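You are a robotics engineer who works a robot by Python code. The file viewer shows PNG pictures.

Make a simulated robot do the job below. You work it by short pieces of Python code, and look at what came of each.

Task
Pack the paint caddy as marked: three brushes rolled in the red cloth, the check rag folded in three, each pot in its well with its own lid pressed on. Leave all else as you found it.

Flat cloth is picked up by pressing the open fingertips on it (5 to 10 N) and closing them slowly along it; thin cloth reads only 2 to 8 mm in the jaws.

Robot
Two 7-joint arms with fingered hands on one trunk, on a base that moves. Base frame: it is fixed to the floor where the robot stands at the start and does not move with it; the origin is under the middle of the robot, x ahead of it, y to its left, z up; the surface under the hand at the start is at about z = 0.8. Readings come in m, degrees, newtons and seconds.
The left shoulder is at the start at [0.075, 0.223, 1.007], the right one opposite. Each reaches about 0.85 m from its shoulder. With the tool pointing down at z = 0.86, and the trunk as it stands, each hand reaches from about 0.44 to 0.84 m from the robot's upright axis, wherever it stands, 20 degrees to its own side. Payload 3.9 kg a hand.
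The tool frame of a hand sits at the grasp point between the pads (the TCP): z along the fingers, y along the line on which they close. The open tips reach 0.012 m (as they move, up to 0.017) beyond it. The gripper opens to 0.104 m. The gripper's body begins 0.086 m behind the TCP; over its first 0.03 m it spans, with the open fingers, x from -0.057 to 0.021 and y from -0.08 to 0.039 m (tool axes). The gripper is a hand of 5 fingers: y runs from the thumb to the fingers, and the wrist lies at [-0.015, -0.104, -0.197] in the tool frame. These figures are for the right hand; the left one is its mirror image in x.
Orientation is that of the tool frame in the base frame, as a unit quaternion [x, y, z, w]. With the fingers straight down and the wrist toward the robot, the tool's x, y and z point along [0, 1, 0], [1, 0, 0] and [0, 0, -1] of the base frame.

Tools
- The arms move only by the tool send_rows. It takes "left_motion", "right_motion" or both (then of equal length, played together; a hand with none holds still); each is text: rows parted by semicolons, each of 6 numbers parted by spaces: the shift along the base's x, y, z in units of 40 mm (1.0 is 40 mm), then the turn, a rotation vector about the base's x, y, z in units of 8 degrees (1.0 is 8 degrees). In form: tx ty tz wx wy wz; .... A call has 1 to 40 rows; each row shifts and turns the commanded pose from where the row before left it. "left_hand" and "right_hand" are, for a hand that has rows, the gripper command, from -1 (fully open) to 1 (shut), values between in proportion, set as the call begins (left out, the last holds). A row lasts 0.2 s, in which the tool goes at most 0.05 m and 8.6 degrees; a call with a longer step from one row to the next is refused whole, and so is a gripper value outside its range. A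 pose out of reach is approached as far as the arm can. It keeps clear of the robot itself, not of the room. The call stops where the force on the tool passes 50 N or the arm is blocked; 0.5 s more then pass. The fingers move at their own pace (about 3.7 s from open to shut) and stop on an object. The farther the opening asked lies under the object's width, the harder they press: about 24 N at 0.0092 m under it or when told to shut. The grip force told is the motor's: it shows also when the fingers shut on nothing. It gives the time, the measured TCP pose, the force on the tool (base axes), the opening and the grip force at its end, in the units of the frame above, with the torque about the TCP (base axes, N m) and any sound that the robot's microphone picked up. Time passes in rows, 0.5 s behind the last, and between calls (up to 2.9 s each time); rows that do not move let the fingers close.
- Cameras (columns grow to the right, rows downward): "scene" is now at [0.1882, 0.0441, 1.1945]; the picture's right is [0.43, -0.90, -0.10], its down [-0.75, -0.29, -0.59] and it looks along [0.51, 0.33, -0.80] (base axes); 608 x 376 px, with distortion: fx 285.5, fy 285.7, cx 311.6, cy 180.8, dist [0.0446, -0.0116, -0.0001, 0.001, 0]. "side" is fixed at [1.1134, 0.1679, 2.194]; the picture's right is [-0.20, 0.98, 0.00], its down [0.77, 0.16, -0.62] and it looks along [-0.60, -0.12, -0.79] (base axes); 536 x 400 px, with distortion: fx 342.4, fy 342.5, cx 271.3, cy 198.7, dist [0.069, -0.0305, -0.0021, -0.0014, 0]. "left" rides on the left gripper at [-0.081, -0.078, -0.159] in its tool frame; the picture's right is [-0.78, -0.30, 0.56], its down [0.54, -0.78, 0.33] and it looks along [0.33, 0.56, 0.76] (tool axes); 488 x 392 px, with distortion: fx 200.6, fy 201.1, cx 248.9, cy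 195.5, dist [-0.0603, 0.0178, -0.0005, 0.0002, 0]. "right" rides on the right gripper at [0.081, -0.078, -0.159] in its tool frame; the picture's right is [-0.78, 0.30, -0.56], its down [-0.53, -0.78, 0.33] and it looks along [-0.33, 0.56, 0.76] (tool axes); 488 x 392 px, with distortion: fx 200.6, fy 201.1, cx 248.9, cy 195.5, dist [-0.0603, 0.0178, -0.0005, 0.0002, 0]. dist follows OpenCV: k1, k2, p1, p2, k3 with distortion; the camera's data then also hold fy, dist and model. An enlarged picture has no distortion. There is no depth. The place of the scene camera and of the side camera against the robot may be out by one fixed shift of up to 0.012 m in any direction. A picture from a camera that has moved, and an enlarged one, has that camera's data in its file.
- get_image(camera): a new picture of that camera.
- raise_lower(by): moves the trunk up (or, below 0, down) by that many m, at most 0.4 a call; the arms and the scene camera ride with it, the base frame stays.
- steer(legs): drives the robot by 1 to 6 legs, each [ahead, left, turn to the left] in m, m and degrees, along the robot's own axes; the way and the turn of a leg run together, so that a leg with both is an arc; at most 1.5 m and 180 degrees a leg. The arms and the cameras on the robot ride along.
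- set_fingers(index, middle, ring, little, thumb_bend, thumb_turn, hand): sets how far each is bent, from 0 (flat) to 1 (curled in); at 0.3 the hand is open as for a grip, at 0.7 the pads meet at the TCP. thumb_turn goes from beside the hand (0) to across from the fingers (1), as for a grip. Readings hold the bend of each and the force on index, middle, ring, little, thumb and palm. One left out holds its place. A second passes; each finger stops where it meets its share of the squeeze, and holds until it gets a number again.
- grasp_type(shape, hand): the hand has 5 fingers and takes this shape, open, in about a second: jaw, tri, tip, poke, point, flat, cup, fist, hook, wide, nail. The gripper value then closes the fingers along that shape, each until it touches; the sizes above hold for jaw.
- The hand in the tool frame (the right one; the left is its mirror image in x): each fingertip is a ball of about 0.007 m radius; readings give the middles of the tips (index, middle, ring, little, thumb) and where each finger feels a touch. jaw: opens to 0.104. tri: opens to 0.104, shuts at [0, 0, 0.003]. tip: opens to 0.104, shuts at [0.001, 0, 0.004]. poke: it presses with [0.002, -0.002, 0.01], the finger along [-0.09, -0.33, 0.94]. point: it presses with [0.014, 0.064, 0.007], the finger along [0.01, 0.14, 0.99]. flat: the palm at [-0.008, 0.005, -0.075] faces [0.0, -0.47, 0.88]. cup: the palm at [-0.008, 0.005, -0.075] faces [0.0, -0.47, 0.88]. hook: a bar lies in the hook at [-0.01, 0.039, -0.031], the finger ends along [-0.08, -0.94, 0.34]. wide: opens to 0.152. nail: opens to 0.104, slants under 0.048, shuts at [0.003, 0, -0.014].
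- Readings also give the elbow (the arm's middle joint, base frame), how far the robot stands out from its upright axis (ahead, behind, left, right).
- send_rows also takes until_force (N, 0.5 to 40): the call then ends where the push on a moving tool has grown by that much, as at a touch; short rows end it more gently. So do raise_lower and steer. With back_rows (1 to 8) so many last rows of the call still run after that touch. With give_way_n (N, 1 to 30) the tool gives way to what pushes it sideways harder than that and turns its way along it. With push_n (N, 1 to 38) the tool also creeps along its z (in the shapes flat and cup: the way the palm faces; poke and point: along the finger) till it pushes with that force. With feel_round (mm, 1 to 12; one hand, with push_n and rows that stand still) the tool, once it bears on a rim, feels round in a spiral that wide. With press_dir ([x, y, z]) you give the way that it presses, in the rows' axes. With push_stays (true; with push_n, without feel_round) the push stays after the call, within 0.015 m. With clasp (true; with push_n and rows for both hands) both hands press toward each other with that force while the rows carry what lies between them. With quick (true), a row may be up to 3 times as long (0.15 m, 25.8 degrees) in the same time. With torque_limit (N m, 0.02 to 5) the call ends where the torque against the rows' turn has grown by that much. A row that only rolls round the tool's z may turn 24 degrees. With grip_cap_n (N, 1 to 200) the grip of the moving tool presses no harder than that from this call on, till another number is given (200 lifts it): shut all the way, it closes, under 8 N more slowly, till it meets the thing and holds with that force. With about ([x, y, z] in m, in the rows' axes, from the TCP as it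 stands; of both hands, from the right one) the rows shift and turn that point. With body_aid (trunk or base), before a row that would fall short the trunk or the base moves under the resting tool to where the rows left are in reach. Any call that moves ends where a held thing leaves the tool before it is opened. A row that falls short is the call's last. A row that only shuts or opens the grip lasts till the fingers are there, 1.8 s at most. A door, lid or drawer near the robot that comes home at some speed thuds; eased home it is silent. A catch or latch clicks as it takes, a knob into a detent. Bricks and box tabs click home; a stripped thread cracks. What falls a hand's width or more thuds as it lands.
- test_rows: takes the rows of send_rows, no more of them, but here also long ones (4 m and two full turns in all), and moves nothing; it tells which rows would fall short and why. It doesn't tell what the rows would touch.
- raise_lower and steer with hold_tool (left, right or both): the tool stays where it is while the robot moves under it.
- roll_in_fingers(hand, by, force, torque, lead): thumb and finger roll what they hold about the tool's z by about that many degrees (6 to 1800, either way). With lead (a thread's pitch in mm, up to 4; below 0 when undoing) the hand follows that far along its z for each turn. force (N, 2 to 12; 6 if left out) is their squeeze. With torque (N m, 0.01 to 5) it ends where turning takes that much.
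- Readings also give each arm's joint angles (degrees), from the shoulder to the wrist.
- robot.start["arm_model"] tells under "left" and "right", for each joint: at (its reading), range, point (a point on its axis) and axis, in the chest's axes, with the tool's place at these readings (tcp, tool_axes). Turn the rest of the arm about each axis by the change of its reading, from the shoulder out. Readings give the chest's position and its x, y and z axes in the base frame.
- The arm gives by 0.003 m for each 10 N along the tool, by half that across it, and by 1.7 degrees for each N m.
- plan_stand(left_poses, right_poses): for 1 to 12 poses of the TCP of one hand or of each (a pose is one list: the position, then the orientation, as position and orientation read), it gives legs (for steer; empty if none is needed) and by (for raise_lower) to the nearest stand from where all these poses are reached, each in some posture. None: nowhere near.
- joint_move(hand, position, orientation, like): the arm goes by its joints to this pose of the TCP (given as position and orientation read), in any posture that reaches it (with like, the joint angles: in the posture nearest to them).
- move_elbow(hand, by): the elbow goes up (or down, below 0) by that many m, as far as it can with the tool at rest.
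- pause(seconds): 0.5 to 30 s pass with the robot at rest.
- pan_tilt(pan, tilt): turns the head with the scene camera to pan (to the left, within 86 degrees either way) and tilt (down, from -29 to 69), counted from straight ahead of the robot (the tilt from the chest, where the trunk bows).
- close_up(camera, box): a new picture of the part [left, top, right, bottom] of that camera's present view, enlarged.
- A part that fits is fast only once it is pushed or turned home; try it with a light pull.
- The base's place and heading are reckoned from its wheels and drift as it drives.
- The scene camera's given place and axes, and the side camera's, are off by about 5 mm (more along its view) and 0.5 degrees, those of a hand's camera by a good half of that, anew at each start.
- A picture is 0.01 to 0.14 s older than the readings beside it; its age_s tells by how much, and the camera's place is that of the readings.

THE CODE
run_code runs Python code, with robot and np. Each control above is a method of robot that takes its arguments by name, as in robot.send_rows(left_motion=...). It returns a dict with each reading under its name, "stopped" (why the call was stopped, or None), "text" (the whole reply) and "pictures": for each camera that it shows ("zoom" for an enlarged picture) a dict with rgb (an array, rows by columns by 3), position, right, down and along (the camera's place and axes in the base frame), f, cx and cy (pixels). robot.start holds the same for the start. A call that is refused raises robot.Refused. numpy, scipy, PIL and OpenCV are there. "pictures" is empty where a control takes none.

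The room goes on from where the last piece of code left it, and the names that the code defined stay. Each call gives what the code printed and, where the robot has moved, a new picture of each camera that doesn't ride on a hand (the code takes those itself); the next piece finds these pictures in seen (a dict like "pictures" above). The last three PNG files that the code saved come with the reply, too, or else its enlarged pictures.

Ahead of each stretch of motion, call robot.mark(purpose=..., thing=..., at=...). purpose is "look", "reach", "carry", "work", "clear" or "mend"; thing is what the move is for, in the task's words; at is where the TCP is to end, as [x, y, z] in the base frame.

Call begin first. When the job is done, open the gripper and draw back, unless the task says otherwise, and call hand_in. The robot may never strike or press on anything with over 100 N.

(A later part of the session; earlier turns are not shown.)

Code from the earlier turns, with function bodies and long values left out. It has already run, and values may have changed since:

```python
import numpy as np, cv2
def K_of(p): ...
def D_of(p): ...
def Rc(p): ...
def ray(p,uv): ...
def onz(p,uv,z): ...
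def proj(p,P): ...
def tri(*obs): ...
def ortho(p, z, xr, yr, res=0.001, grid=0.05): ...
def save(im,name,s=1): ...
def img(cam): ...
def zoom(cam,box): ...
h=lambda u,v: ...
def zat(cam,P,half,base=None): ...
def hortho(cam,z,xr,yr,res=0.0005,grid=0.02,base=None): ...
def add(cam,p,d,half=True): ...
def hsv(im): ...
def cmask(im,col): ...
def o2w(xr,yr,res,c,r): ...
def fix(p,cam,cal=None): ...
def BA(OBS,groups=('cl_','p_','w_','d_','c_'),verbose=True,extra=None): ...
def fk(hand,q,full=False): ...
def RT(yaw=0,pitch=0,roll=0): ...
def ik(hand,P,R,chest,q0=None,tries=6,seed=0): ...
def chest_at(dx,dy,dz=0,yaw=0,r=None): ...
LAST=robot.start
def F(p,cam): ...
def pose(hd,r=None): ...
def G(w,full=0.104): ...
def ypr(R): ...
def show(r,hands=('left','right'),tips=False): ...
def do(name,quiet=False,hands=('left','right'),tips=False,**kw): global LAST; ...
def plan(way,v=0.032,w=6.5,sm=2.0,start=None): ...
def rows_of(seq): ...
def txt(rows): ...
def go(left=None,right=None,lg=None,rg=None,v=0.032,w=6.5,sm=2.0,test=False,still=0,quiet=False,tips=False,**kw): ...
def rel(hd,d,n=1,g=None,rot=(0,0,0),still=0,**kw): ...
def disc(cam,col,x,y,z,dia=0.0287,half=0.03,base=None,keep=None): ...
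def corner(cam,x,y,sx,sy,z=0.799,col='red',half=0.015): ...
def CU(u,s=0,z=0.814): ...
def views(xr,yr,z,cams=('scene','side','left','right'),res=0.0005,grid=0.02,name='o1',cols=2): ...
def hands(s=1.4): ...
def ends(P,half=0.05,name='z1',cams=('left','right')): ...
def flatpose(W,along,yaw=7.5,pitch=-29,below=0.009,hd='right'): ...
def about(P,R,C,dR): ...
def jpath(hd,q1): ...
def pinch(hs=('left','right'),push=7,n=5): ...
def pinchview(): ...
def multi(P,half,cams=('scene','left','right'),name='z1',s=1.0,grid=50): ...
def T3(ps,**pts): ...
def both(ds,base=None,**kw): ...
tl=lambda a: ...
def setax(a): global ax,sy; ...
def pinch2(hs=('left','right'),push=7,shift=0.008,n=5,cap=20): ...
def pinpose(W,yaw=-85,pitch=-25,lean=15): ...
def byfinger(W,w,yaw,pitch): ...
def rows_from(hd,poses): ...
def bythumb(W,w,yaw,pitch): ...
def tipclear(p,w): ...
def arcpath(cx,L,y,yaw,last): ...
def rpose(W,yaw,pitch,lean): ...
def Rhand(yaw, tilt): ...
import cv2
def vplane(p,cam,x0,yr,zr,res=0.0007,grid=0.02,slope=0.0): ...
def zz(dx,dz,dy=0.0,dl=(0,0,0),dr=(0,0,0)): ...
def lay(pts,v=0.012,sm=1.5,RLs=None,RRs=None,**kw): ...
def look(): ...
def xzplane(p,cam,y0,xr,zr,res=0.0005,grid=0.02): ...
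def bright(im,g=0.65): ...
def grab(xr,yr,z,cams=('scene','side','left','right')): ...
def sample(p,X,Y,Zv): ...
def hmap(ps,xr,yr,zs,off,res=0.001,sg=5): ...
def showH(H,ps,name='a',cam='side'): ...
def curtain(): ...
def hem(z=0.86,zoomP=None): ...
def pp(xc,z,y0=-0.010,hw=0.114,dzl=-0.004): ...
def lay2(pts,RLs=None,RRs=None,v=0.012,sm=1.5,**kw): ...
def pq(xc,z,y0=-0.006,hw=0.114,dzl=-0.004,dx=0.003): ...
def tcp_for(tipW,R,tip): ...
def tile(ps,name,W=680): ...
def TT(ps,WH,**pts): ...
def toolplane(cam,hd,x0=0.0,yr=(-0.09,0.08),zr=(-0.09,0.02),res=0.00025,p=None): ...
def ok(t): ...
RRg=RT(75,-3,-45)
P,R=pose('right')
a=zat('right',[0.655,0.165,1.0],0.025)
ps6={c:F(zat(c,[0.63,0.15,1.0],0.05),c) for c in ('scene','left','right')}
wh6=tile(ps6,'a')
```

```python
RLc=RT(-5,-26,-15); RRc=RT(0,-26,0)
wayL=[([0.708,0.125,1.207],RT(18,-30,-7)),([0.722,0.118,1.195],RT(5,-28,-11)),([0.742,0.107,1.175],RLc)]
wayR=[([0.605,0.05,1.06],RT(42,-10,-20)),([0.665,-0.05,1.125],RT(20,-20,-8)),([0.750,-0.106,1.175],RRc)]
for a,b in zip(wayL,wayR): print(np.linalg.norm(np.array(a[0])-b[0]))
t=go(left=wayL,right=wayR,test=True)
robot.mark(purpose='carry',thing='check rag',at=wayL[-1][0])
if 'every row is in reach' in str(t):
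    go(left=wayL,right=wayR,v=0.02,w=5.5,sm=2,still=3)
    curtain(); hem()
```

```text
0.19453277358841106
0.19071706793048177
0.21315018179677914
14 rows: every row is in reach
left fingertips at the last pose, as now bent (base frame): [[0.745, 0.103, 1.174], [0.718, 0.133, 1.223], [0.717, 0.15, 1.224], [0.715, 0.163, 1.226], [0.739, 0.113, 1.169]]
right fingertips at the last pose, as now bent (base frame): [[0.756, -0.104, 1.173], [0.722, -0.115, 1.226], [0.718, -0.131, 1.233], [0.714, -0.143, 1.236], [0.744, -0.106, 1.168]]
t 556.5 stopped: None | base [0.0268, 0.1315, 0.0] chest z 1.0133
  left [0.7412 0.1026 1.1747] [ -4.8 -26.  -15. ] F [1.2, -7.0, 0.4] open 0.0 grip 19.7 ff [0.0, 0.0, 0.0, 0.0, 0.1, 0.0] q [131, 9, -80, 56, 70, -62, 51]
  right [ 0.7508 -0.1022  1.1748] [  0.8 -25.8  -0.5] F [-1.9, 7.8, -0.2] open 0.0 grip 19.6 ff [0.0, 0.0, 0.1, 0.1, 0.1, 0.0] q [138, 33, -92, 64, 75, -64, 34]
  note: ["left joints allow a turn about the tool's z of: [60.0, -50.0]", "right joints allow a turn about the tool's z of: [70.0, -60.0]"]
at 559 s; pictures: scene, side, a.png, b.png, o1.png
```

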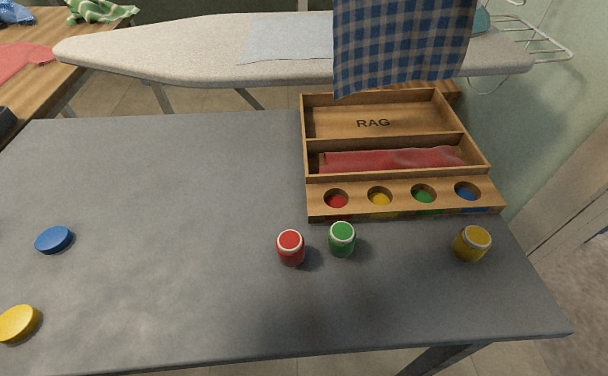

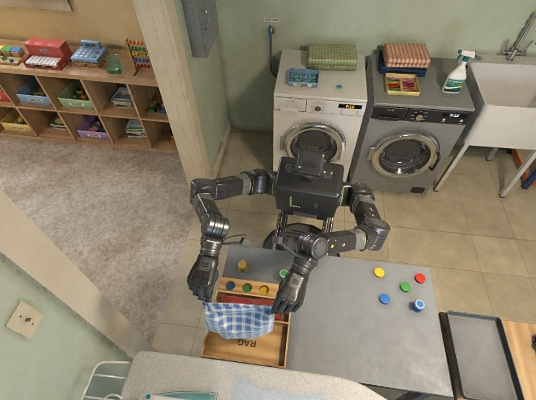

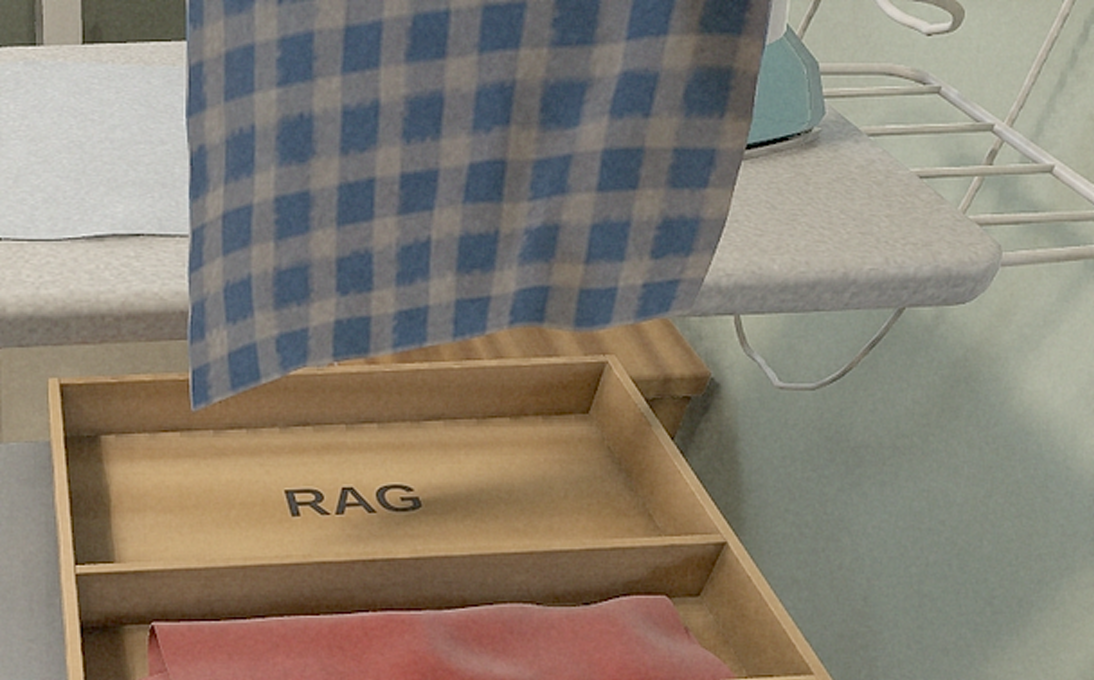

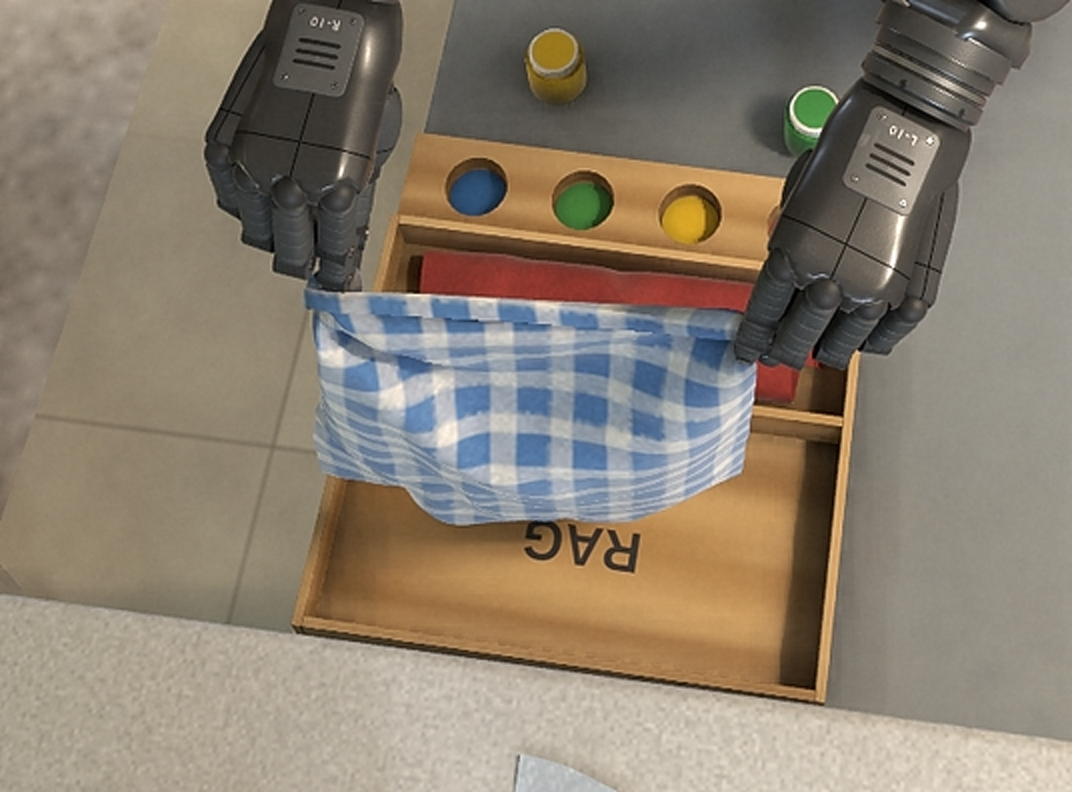

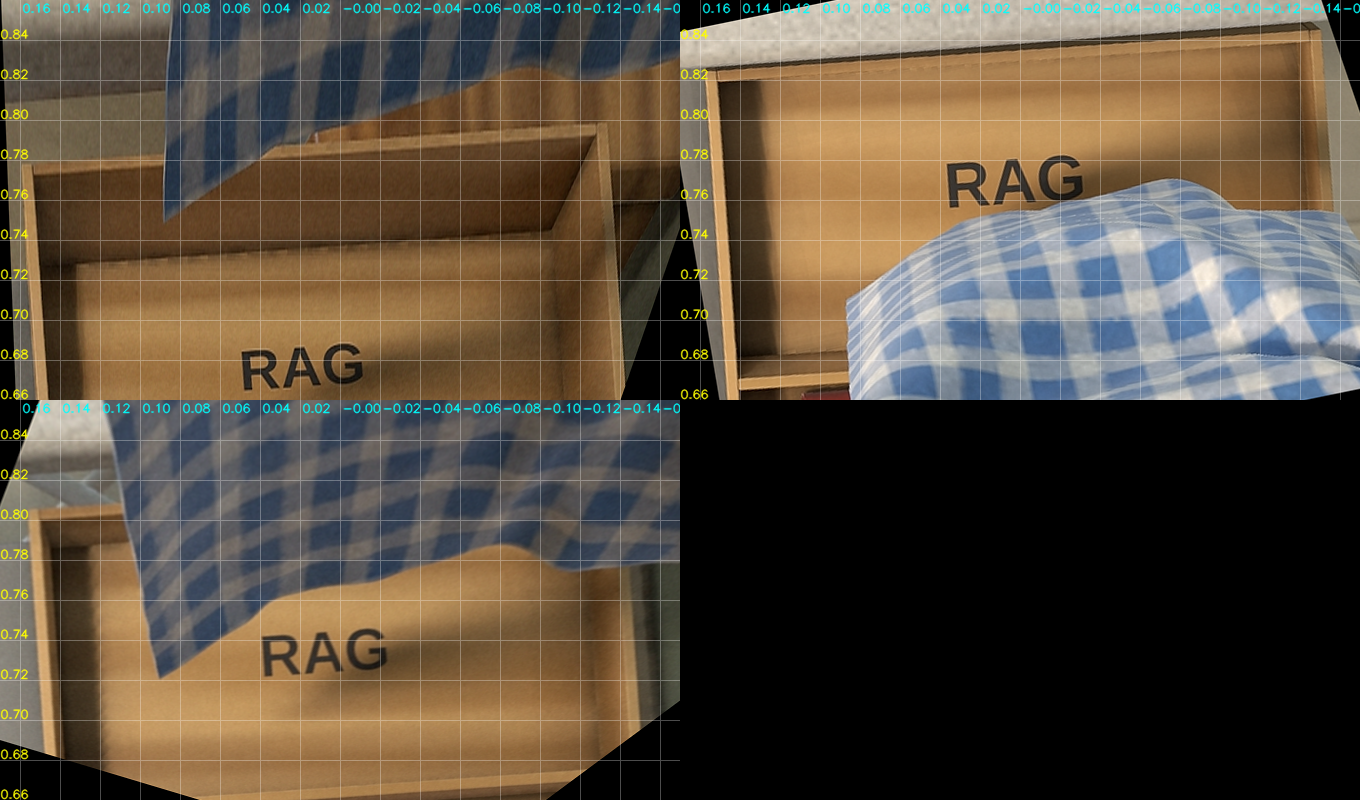

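```python
import inspect
curtain()
```

```text
at 559 s; pictures: h.png, a.png, b.png
```

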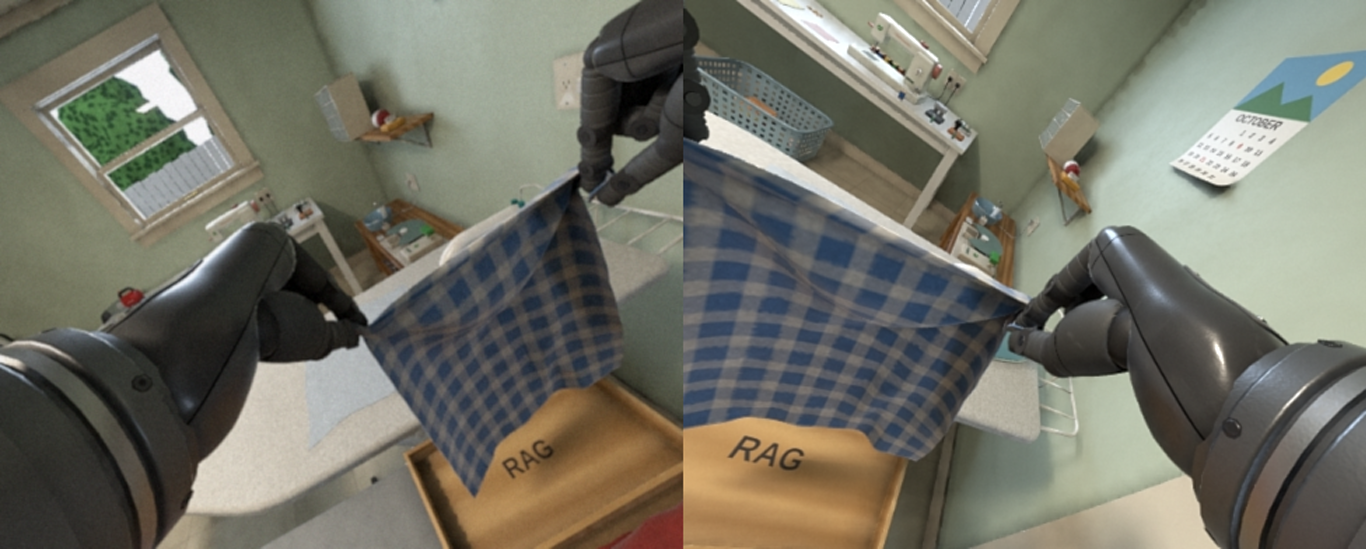

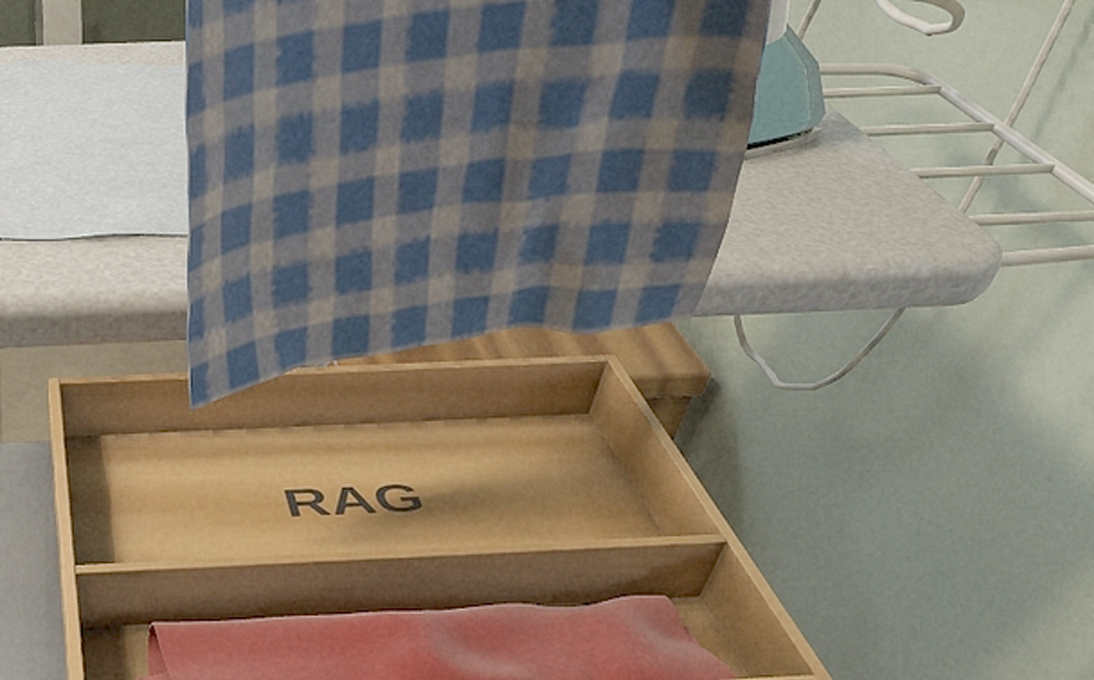

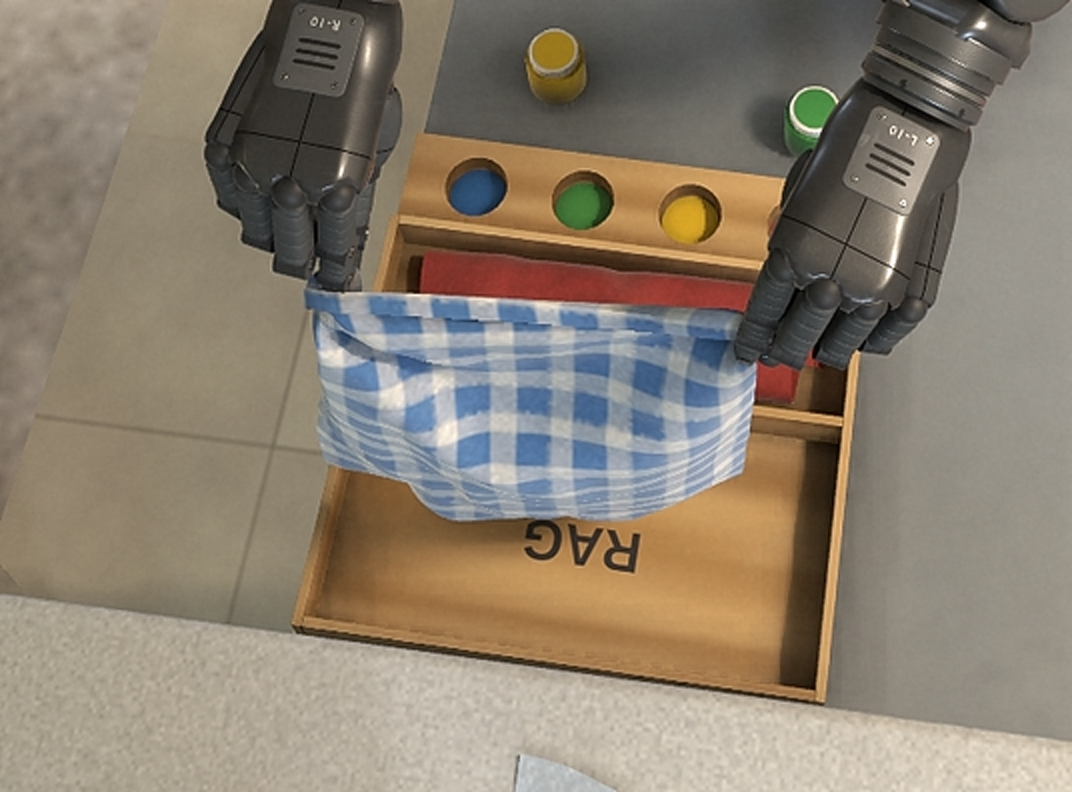

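```python
PL,RL=pose('left'); PR,RR=pose('right')
print(PL,PR)
ims=[]
for cam,P in (('left',PR),('right',PR),('side',PR),('left',PL),('right',PL),('side',PL)):
    try:
        z=zat(cam,[P],0.05); ims.append(cv2.resize(bright(z['rgb']),(450,450)))
    except Exception as e:
        print(cam,e); ims.append(np.zeros((450,450,3),np.uint8))
save(np.vstack([np.hstack(ims[:3]),np.hstack(ims[3:])]),'a')
```

```text
[0.7412 0.1026 1.1747] [ 0.7508 -0.1022  1.1748]
at 559 s; pictures: a.png
```

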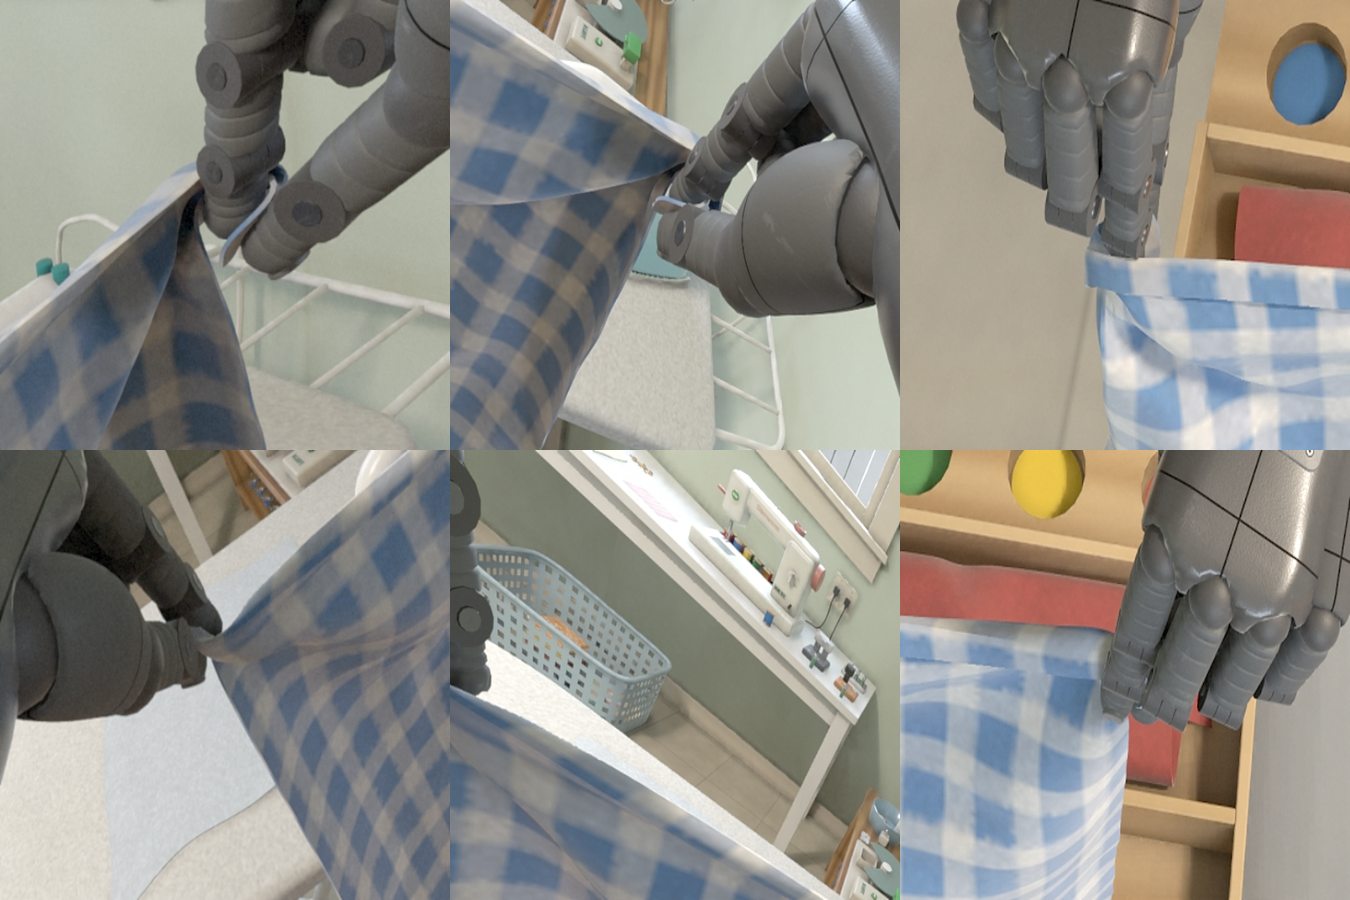

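```python
robot.mark(purpose='carry',thing='check rag',at=[0.755,0.012,1.15])
r=go(left=[(np.array([0.750,0.111,1.155]),RLc)],right=[(np.array([0.754,-0.086,1.140]),RRc)],v=0.008,sm=1.5,still=3)
curtain()
```

```text
t 561.0 stopped: None | base [0.0268, 0.1315, 0.0] chest z 1.0127
  left [0.7501 0.113  1.1544] [ -4.8 -25.9 -14.9] F [0.6, -3.5, -0.1] open 0.0 grip 19.5 ff [0.0, 0.0, 0.1, 0.0, 0.0, 0.0] q [130, 11, -82, 59, 70, -60, 52]
  right [ 0.7541 -0.0886  1.1401] [ -0.4 -26.    0.1] F [-1.2, 4.1, 0.3] open 0.0 grip 20.3 ff [0.0, 0.0, 0.0, 0.0, 0.0, 0.0] q [136, 35, -94, 71, 71, -62, 42]
  note: ["left joints allow a turn about the tool's z of: [60.0, -50.0]", "right joints allow a turn about the tool's z of: [80.0, -70.0]"]
at 561 s; pictures: scene, side, h.png, a.png, b.png
```

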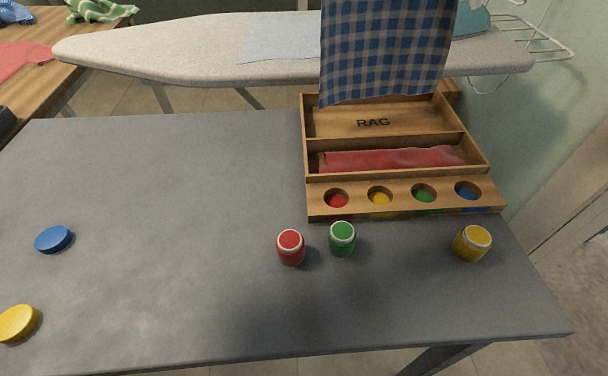

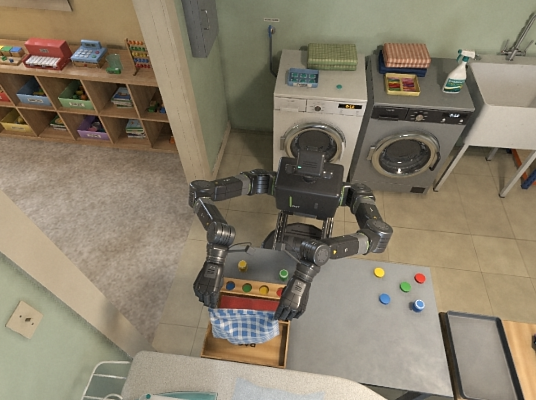

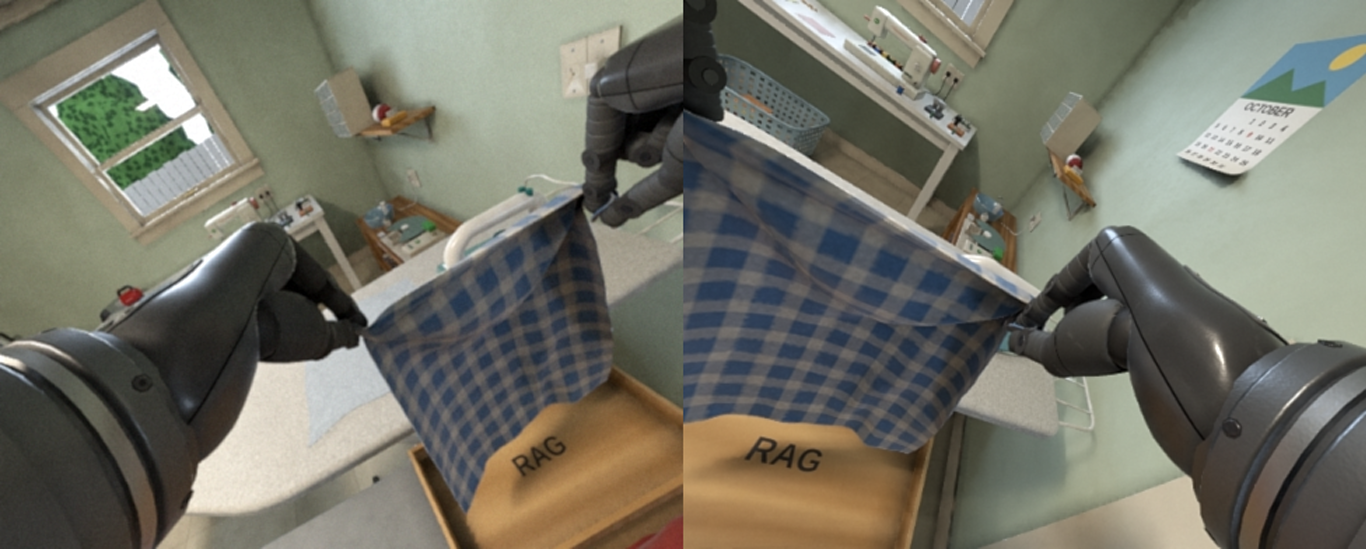

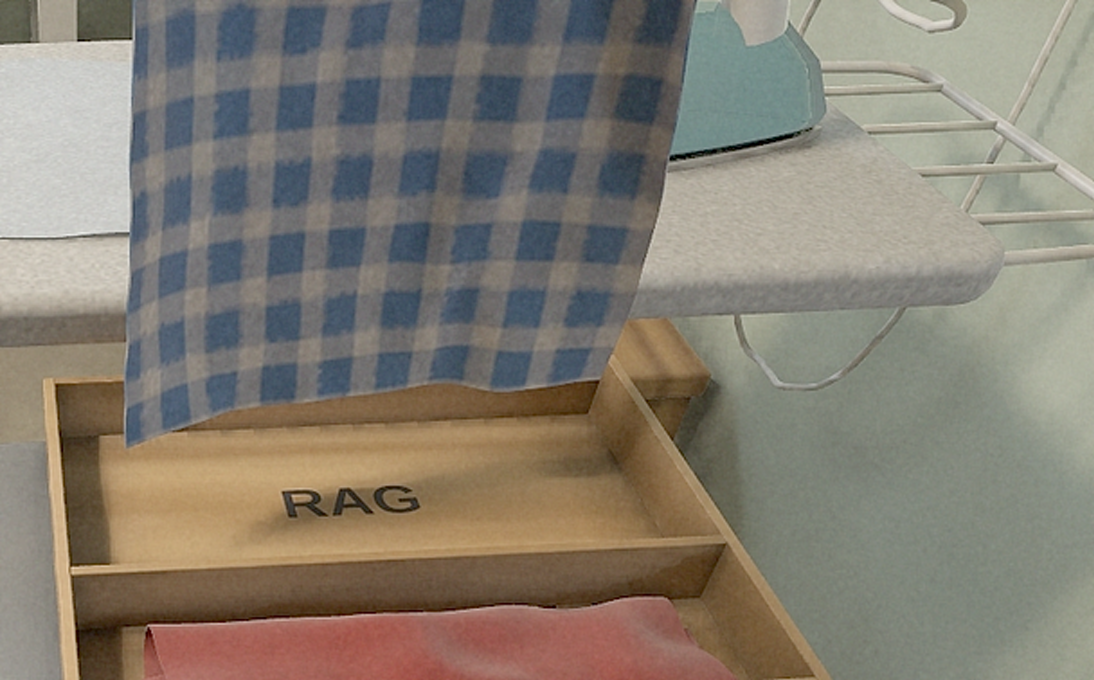

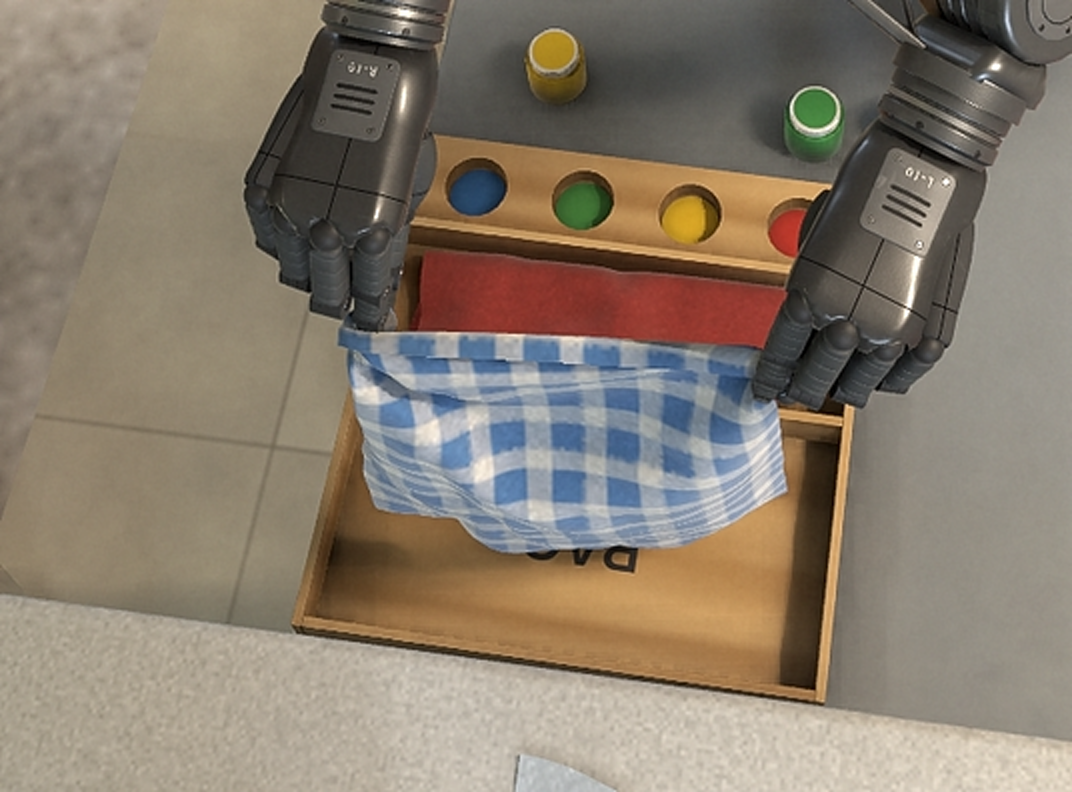

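```python
ps={c:F(zat(c,[[0.72,0.14,0.86],[0.80,-0.14,0.86],[0.72,-0.14,0.86],[0.8,0.14,0.86]],0.03),c) for c in ('scene','side','left','right')}
wh=tile(ps,'a')
```

```text
at 561 s; pictures: a.png
```

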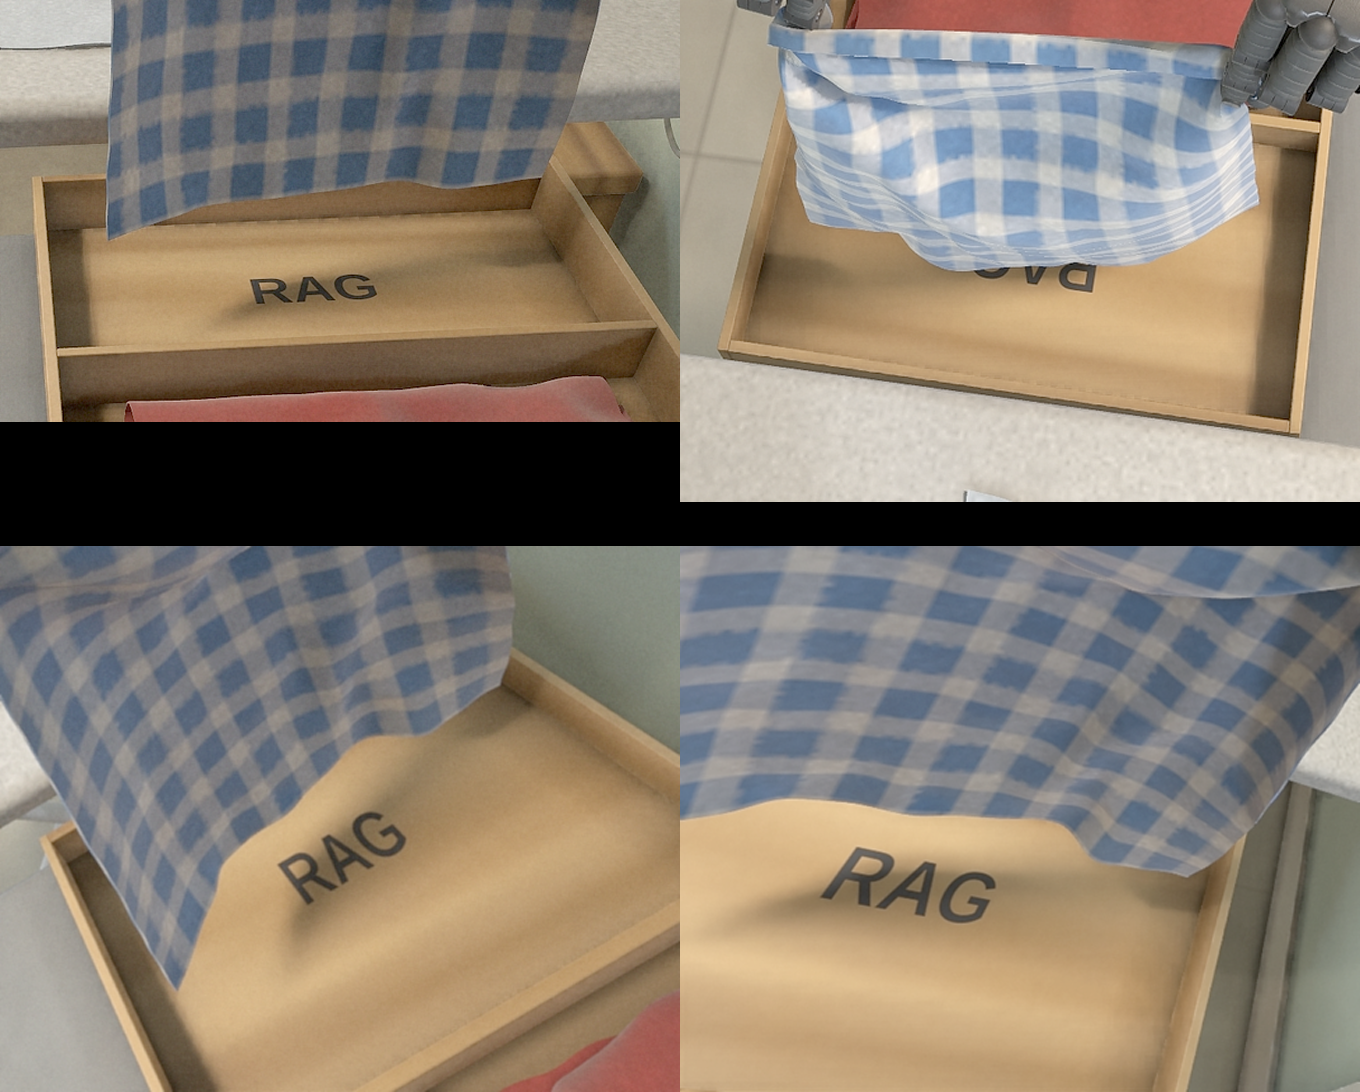

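```python
TT(ps,wh,lc=[(107,240),(1259,203),(179,989)],rc=[(543,176),(809,222),(502,684),(1189,877)],
   kink=[(440,188),(903,235),(415,736),(1100,862)],crest=[(390,179),(945,270),(365,739),(1055,822)],l2=[(200,206),(1150,255),(225,862)])
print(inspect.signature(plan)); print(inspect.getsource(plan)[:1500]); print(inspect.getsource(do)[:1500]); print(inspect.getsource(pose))
```

```text
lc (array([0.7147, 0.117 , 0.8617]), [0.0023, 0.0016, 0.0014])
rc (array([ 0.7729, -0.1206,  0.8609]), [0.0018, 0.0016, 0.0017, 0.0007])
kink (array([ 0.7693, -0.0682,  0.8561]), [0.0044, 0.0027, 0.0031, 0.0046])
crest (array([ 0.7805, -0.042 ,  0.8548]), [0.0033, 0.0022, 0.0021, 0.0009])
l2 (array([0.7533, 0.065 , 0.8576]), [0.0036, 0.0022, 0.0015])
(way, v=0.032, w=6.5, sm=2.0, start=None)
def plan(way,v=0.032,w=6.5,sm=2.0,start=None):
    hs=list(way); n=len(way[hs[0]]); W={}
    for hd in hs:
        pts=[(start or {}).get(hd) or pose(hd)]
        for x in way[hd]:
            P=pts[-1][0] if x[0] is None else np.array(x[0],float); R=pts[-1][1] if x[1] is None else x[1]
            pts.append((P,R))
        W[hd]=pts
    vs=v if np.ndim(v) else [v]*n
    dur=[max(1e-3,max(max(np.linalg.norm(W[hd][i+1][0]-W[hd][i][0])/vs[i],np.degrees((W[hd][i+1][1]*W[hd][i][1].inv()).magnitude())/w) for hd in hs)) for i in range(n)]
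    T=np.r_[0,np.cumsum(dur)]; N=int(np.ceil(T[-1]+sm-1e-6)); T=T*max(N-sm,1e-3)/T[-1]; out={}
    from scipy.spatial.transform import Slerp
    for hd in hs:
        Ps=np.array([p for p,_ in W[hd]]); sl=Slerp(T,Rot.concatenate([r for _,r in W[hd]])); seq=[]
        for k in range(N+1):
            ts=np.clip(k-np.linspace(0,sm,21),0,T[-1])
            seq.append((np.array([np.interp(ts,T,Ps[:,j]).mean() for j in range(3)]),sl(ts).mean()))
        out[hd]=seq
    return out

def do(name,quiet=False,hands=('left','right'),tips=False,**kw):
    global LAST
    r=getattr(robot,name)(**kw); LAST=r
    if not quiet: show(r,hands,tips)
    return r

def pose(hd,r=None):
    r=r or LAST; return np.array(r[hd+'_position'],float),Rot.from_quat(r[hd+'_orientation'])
at 561 s; pictures: none, as the robot has not moved
```

```python
Lw=[(np.array([0.772,0.111,1.111]),RLc),(np.array([0.818,0.111,1.110]),RLc)]
Rw=[(np.array([0.768,-0.085,1.097]),RRc),(np.array([0.810,-0.085,1.096]),RRc)]
t=go(left=Lw,right=Rw,v=0.010,sm=1.5,test=True)
if 'every row is in reach' in str(t):
    robot.mark(purpose='carry',thing='check rag',at=[0.814,0.013,1.103])
    r=go(left=Lw,right=Rw,v=0.010,sm=1.5,still=3)
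    ps={c:F(zat(c,[[0.72,0.14,0.83],[0.83,-0.14,0.83],[0.72,-0.14,0.83],[0.83,0.14,0.83]],0.03),c) for c in ('scene','side','left','right')}
    wh=tile(ps,'a'); hands()
```

```text
11 rows: every row is in reach
left fingertips at the last pose, as now bent (base frame): [[0.82, 0.109, 1.109], [0.794, 0.139, 1.159], [0.793, 0.156, 1.159], [0.792, 0.17, 1.161], [0.817, 0.12, 1.104]]
right fingertips at the last pose, as now bent (base frame): [[0.815, -0.085, 1.094], [0.781, -0.096, 1.147], [0.777, -0.111, 1.154], [0.773, -0.123, 1.156], [0.803, -0.086, 1.088]]
t 564.0 stopped: None | base [0.0268, 0.1315, 0.0] chest z 1.0126
  left [0.8188 0.1118 1.1104] [ -5.3 -26.2 -15.2] F [0.0, -1.4, -0.1] open 0.0 grip 20.2 ff [0.0, 0.0, 0.0, 0.0, 0.0, 0.1] q [123, 3, -80, 38, 71, -51, 38]
  right [ 0.8097 -0.0865  1.0955] [ -0.5 -26.    0.1] F [-0.8, 2.2, 0.4] open 0.0 grip 19.9 ff [0.0, 0.1, 0.0, 0.0, 0.0, 0.1] q [130, 29, -96, 60, 70, -54, 39]
  note: ["left joints allow a turn about the tool's z of: [30.0, -30.0]", "right joints allow a turn about the tool's z of: [60.0, -50.0]"]
at 565 s; pictures: scene, side, a.png, h.png
```

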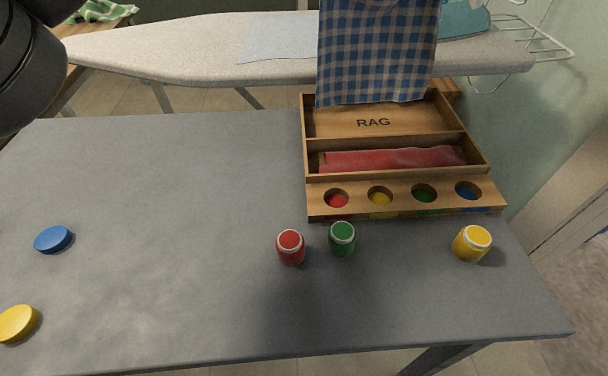

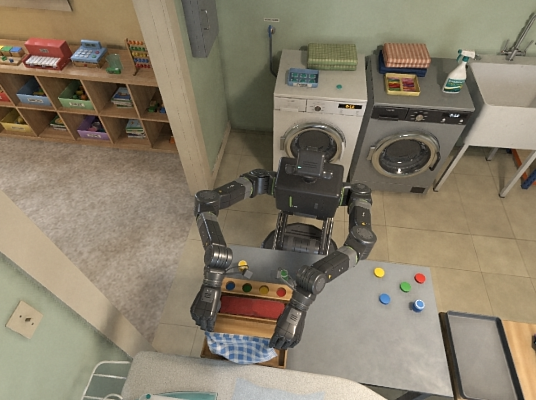

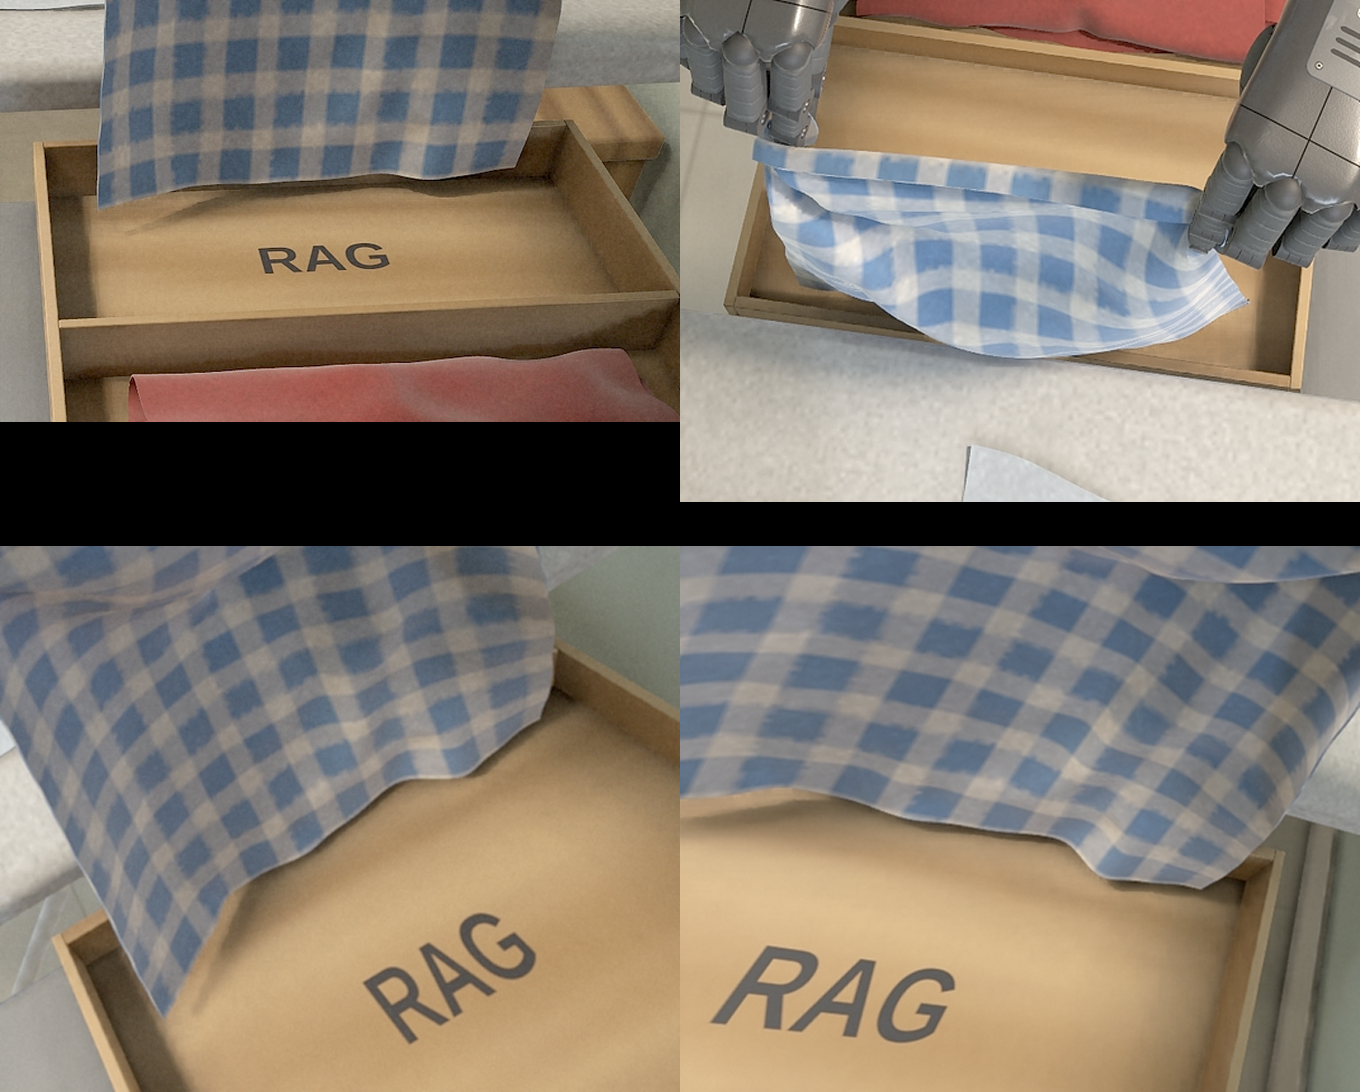

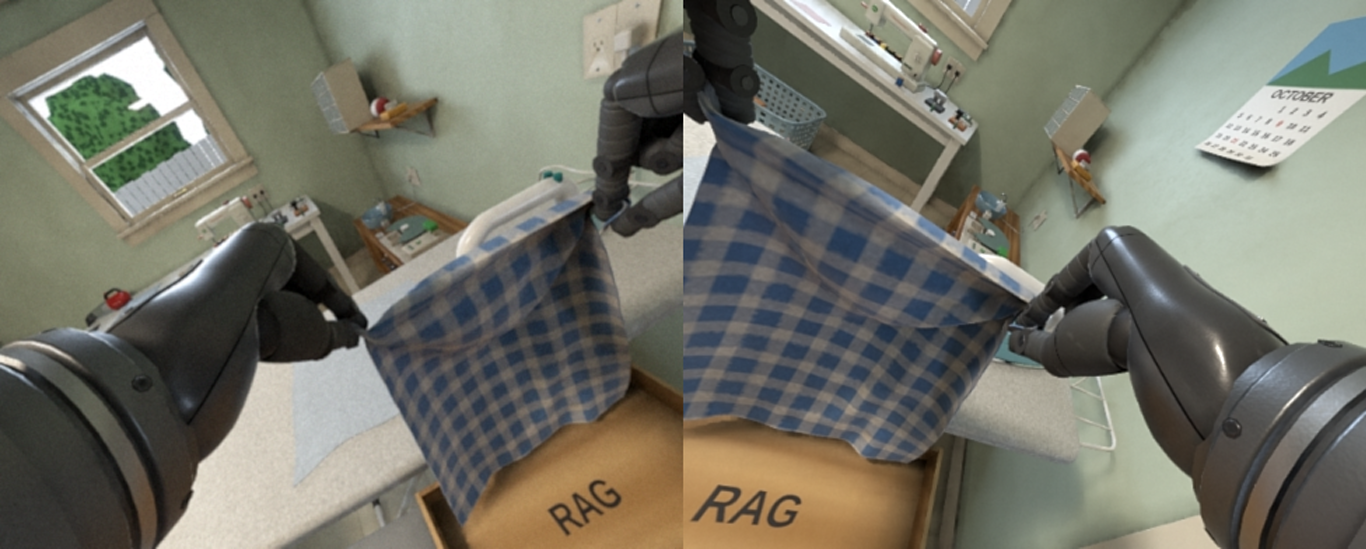

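```python
TT(ps,wh,lc=[(98,208),(1249,300),(165,1018)],rc=[(516,166),(800,286),(541,719),(1200,888)],
   kink=[(425,179),(462,776),(1108,879)],crest=[(385,173),(405,778),(1065,838)],l2=[(185,185),(235,888)])
```

```text
lc (array([0.7762, 0.1235, 0.8191]), [0.001, 0.0018, 0.0013])
rc (array([ 0.8178, -0.1202,  0.8172]), [0.0016, 0.0022, 0.0019, 0.0012])
kink (array([ 0.8104, -0.0692,  0.8146]), [0.0034, 0.0008, 0.0039])
crest (array([ 0.821 , -0.0454,  0.8127]), [0.0007, 0.0012, 0.0009])
l2 (array([0.8106, 0.0678, 0.8115]), [0.0055, 0.0055])
at 565 s; pictures: none, as the robot has not moved
```

```python
def pr(xc,z,yl=0.1105,yr=-0.0855,dz=-0.0145,dl=-0.006,dr=-0.008):
    return np.array([xc+dl,yl,z]),np.array([xc+dr,yr,z+dz])
pts=[(np.array([0.818,0.1105,1.096]),np.array([0.810,-0.0855,1.0815])),pr(0.784,1.086,dl=-0.002,dr=-0.010),pr(0.741,1.048,0.108,-0.088),pr(0.706,1.012,0.106,-0.090),pr(0.702,1.005,0.106,-0.090)]
robot.mark(purpose='work',thing='check rag',at=[0.696,0.008,0.998])
r=lay2(pts,[RLc]*5,[RRc]*5,v=[0.007,0.011,0.012,0.012,0.008])
ps={c:F(zat(c,[[0.68,0.14,0.83],[0.83,-0.14,0.83],[0.68,-0.14,0.83],[0.83,0.14,0.83]],0.03),c) for c in ('scene','side','left','right')}
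wh=tile(ps,'a'); hands()
```

```text
t 568.8 stopped: None | base [0.0268, 0.1315, 0.0] chest z 1.013
  left [0.6948 0.1069 1.0054] [ -4.8 -26.2 -15.1] F [0.4, -1.8, 0.2] open 0.0 grip 20.4 ff [0.0, 0.0, 0.0, 0.0, 0.0, 0.1] q [120, 23, -89, 92, 49, -60, 81]
  right [ 0.6939 -0.09    0.9904] [  0.1 -26.    0.1] F [-0.8, 2.5, 0.5] open 0.0 grip 19.6 ff [0.0, 0.1, 0.1, 0.0, 0.0, 0.1] q [127, 50, -100, 103, 52, -60, 66]
  note: ["left joints allow a turn about the tool's z of: [40.0, -110.0]", "right joints allow a turn about the tool's z of: [150.0, -160.0]"]
at 569 s; pictures: scene, side, a.png, h.png
```

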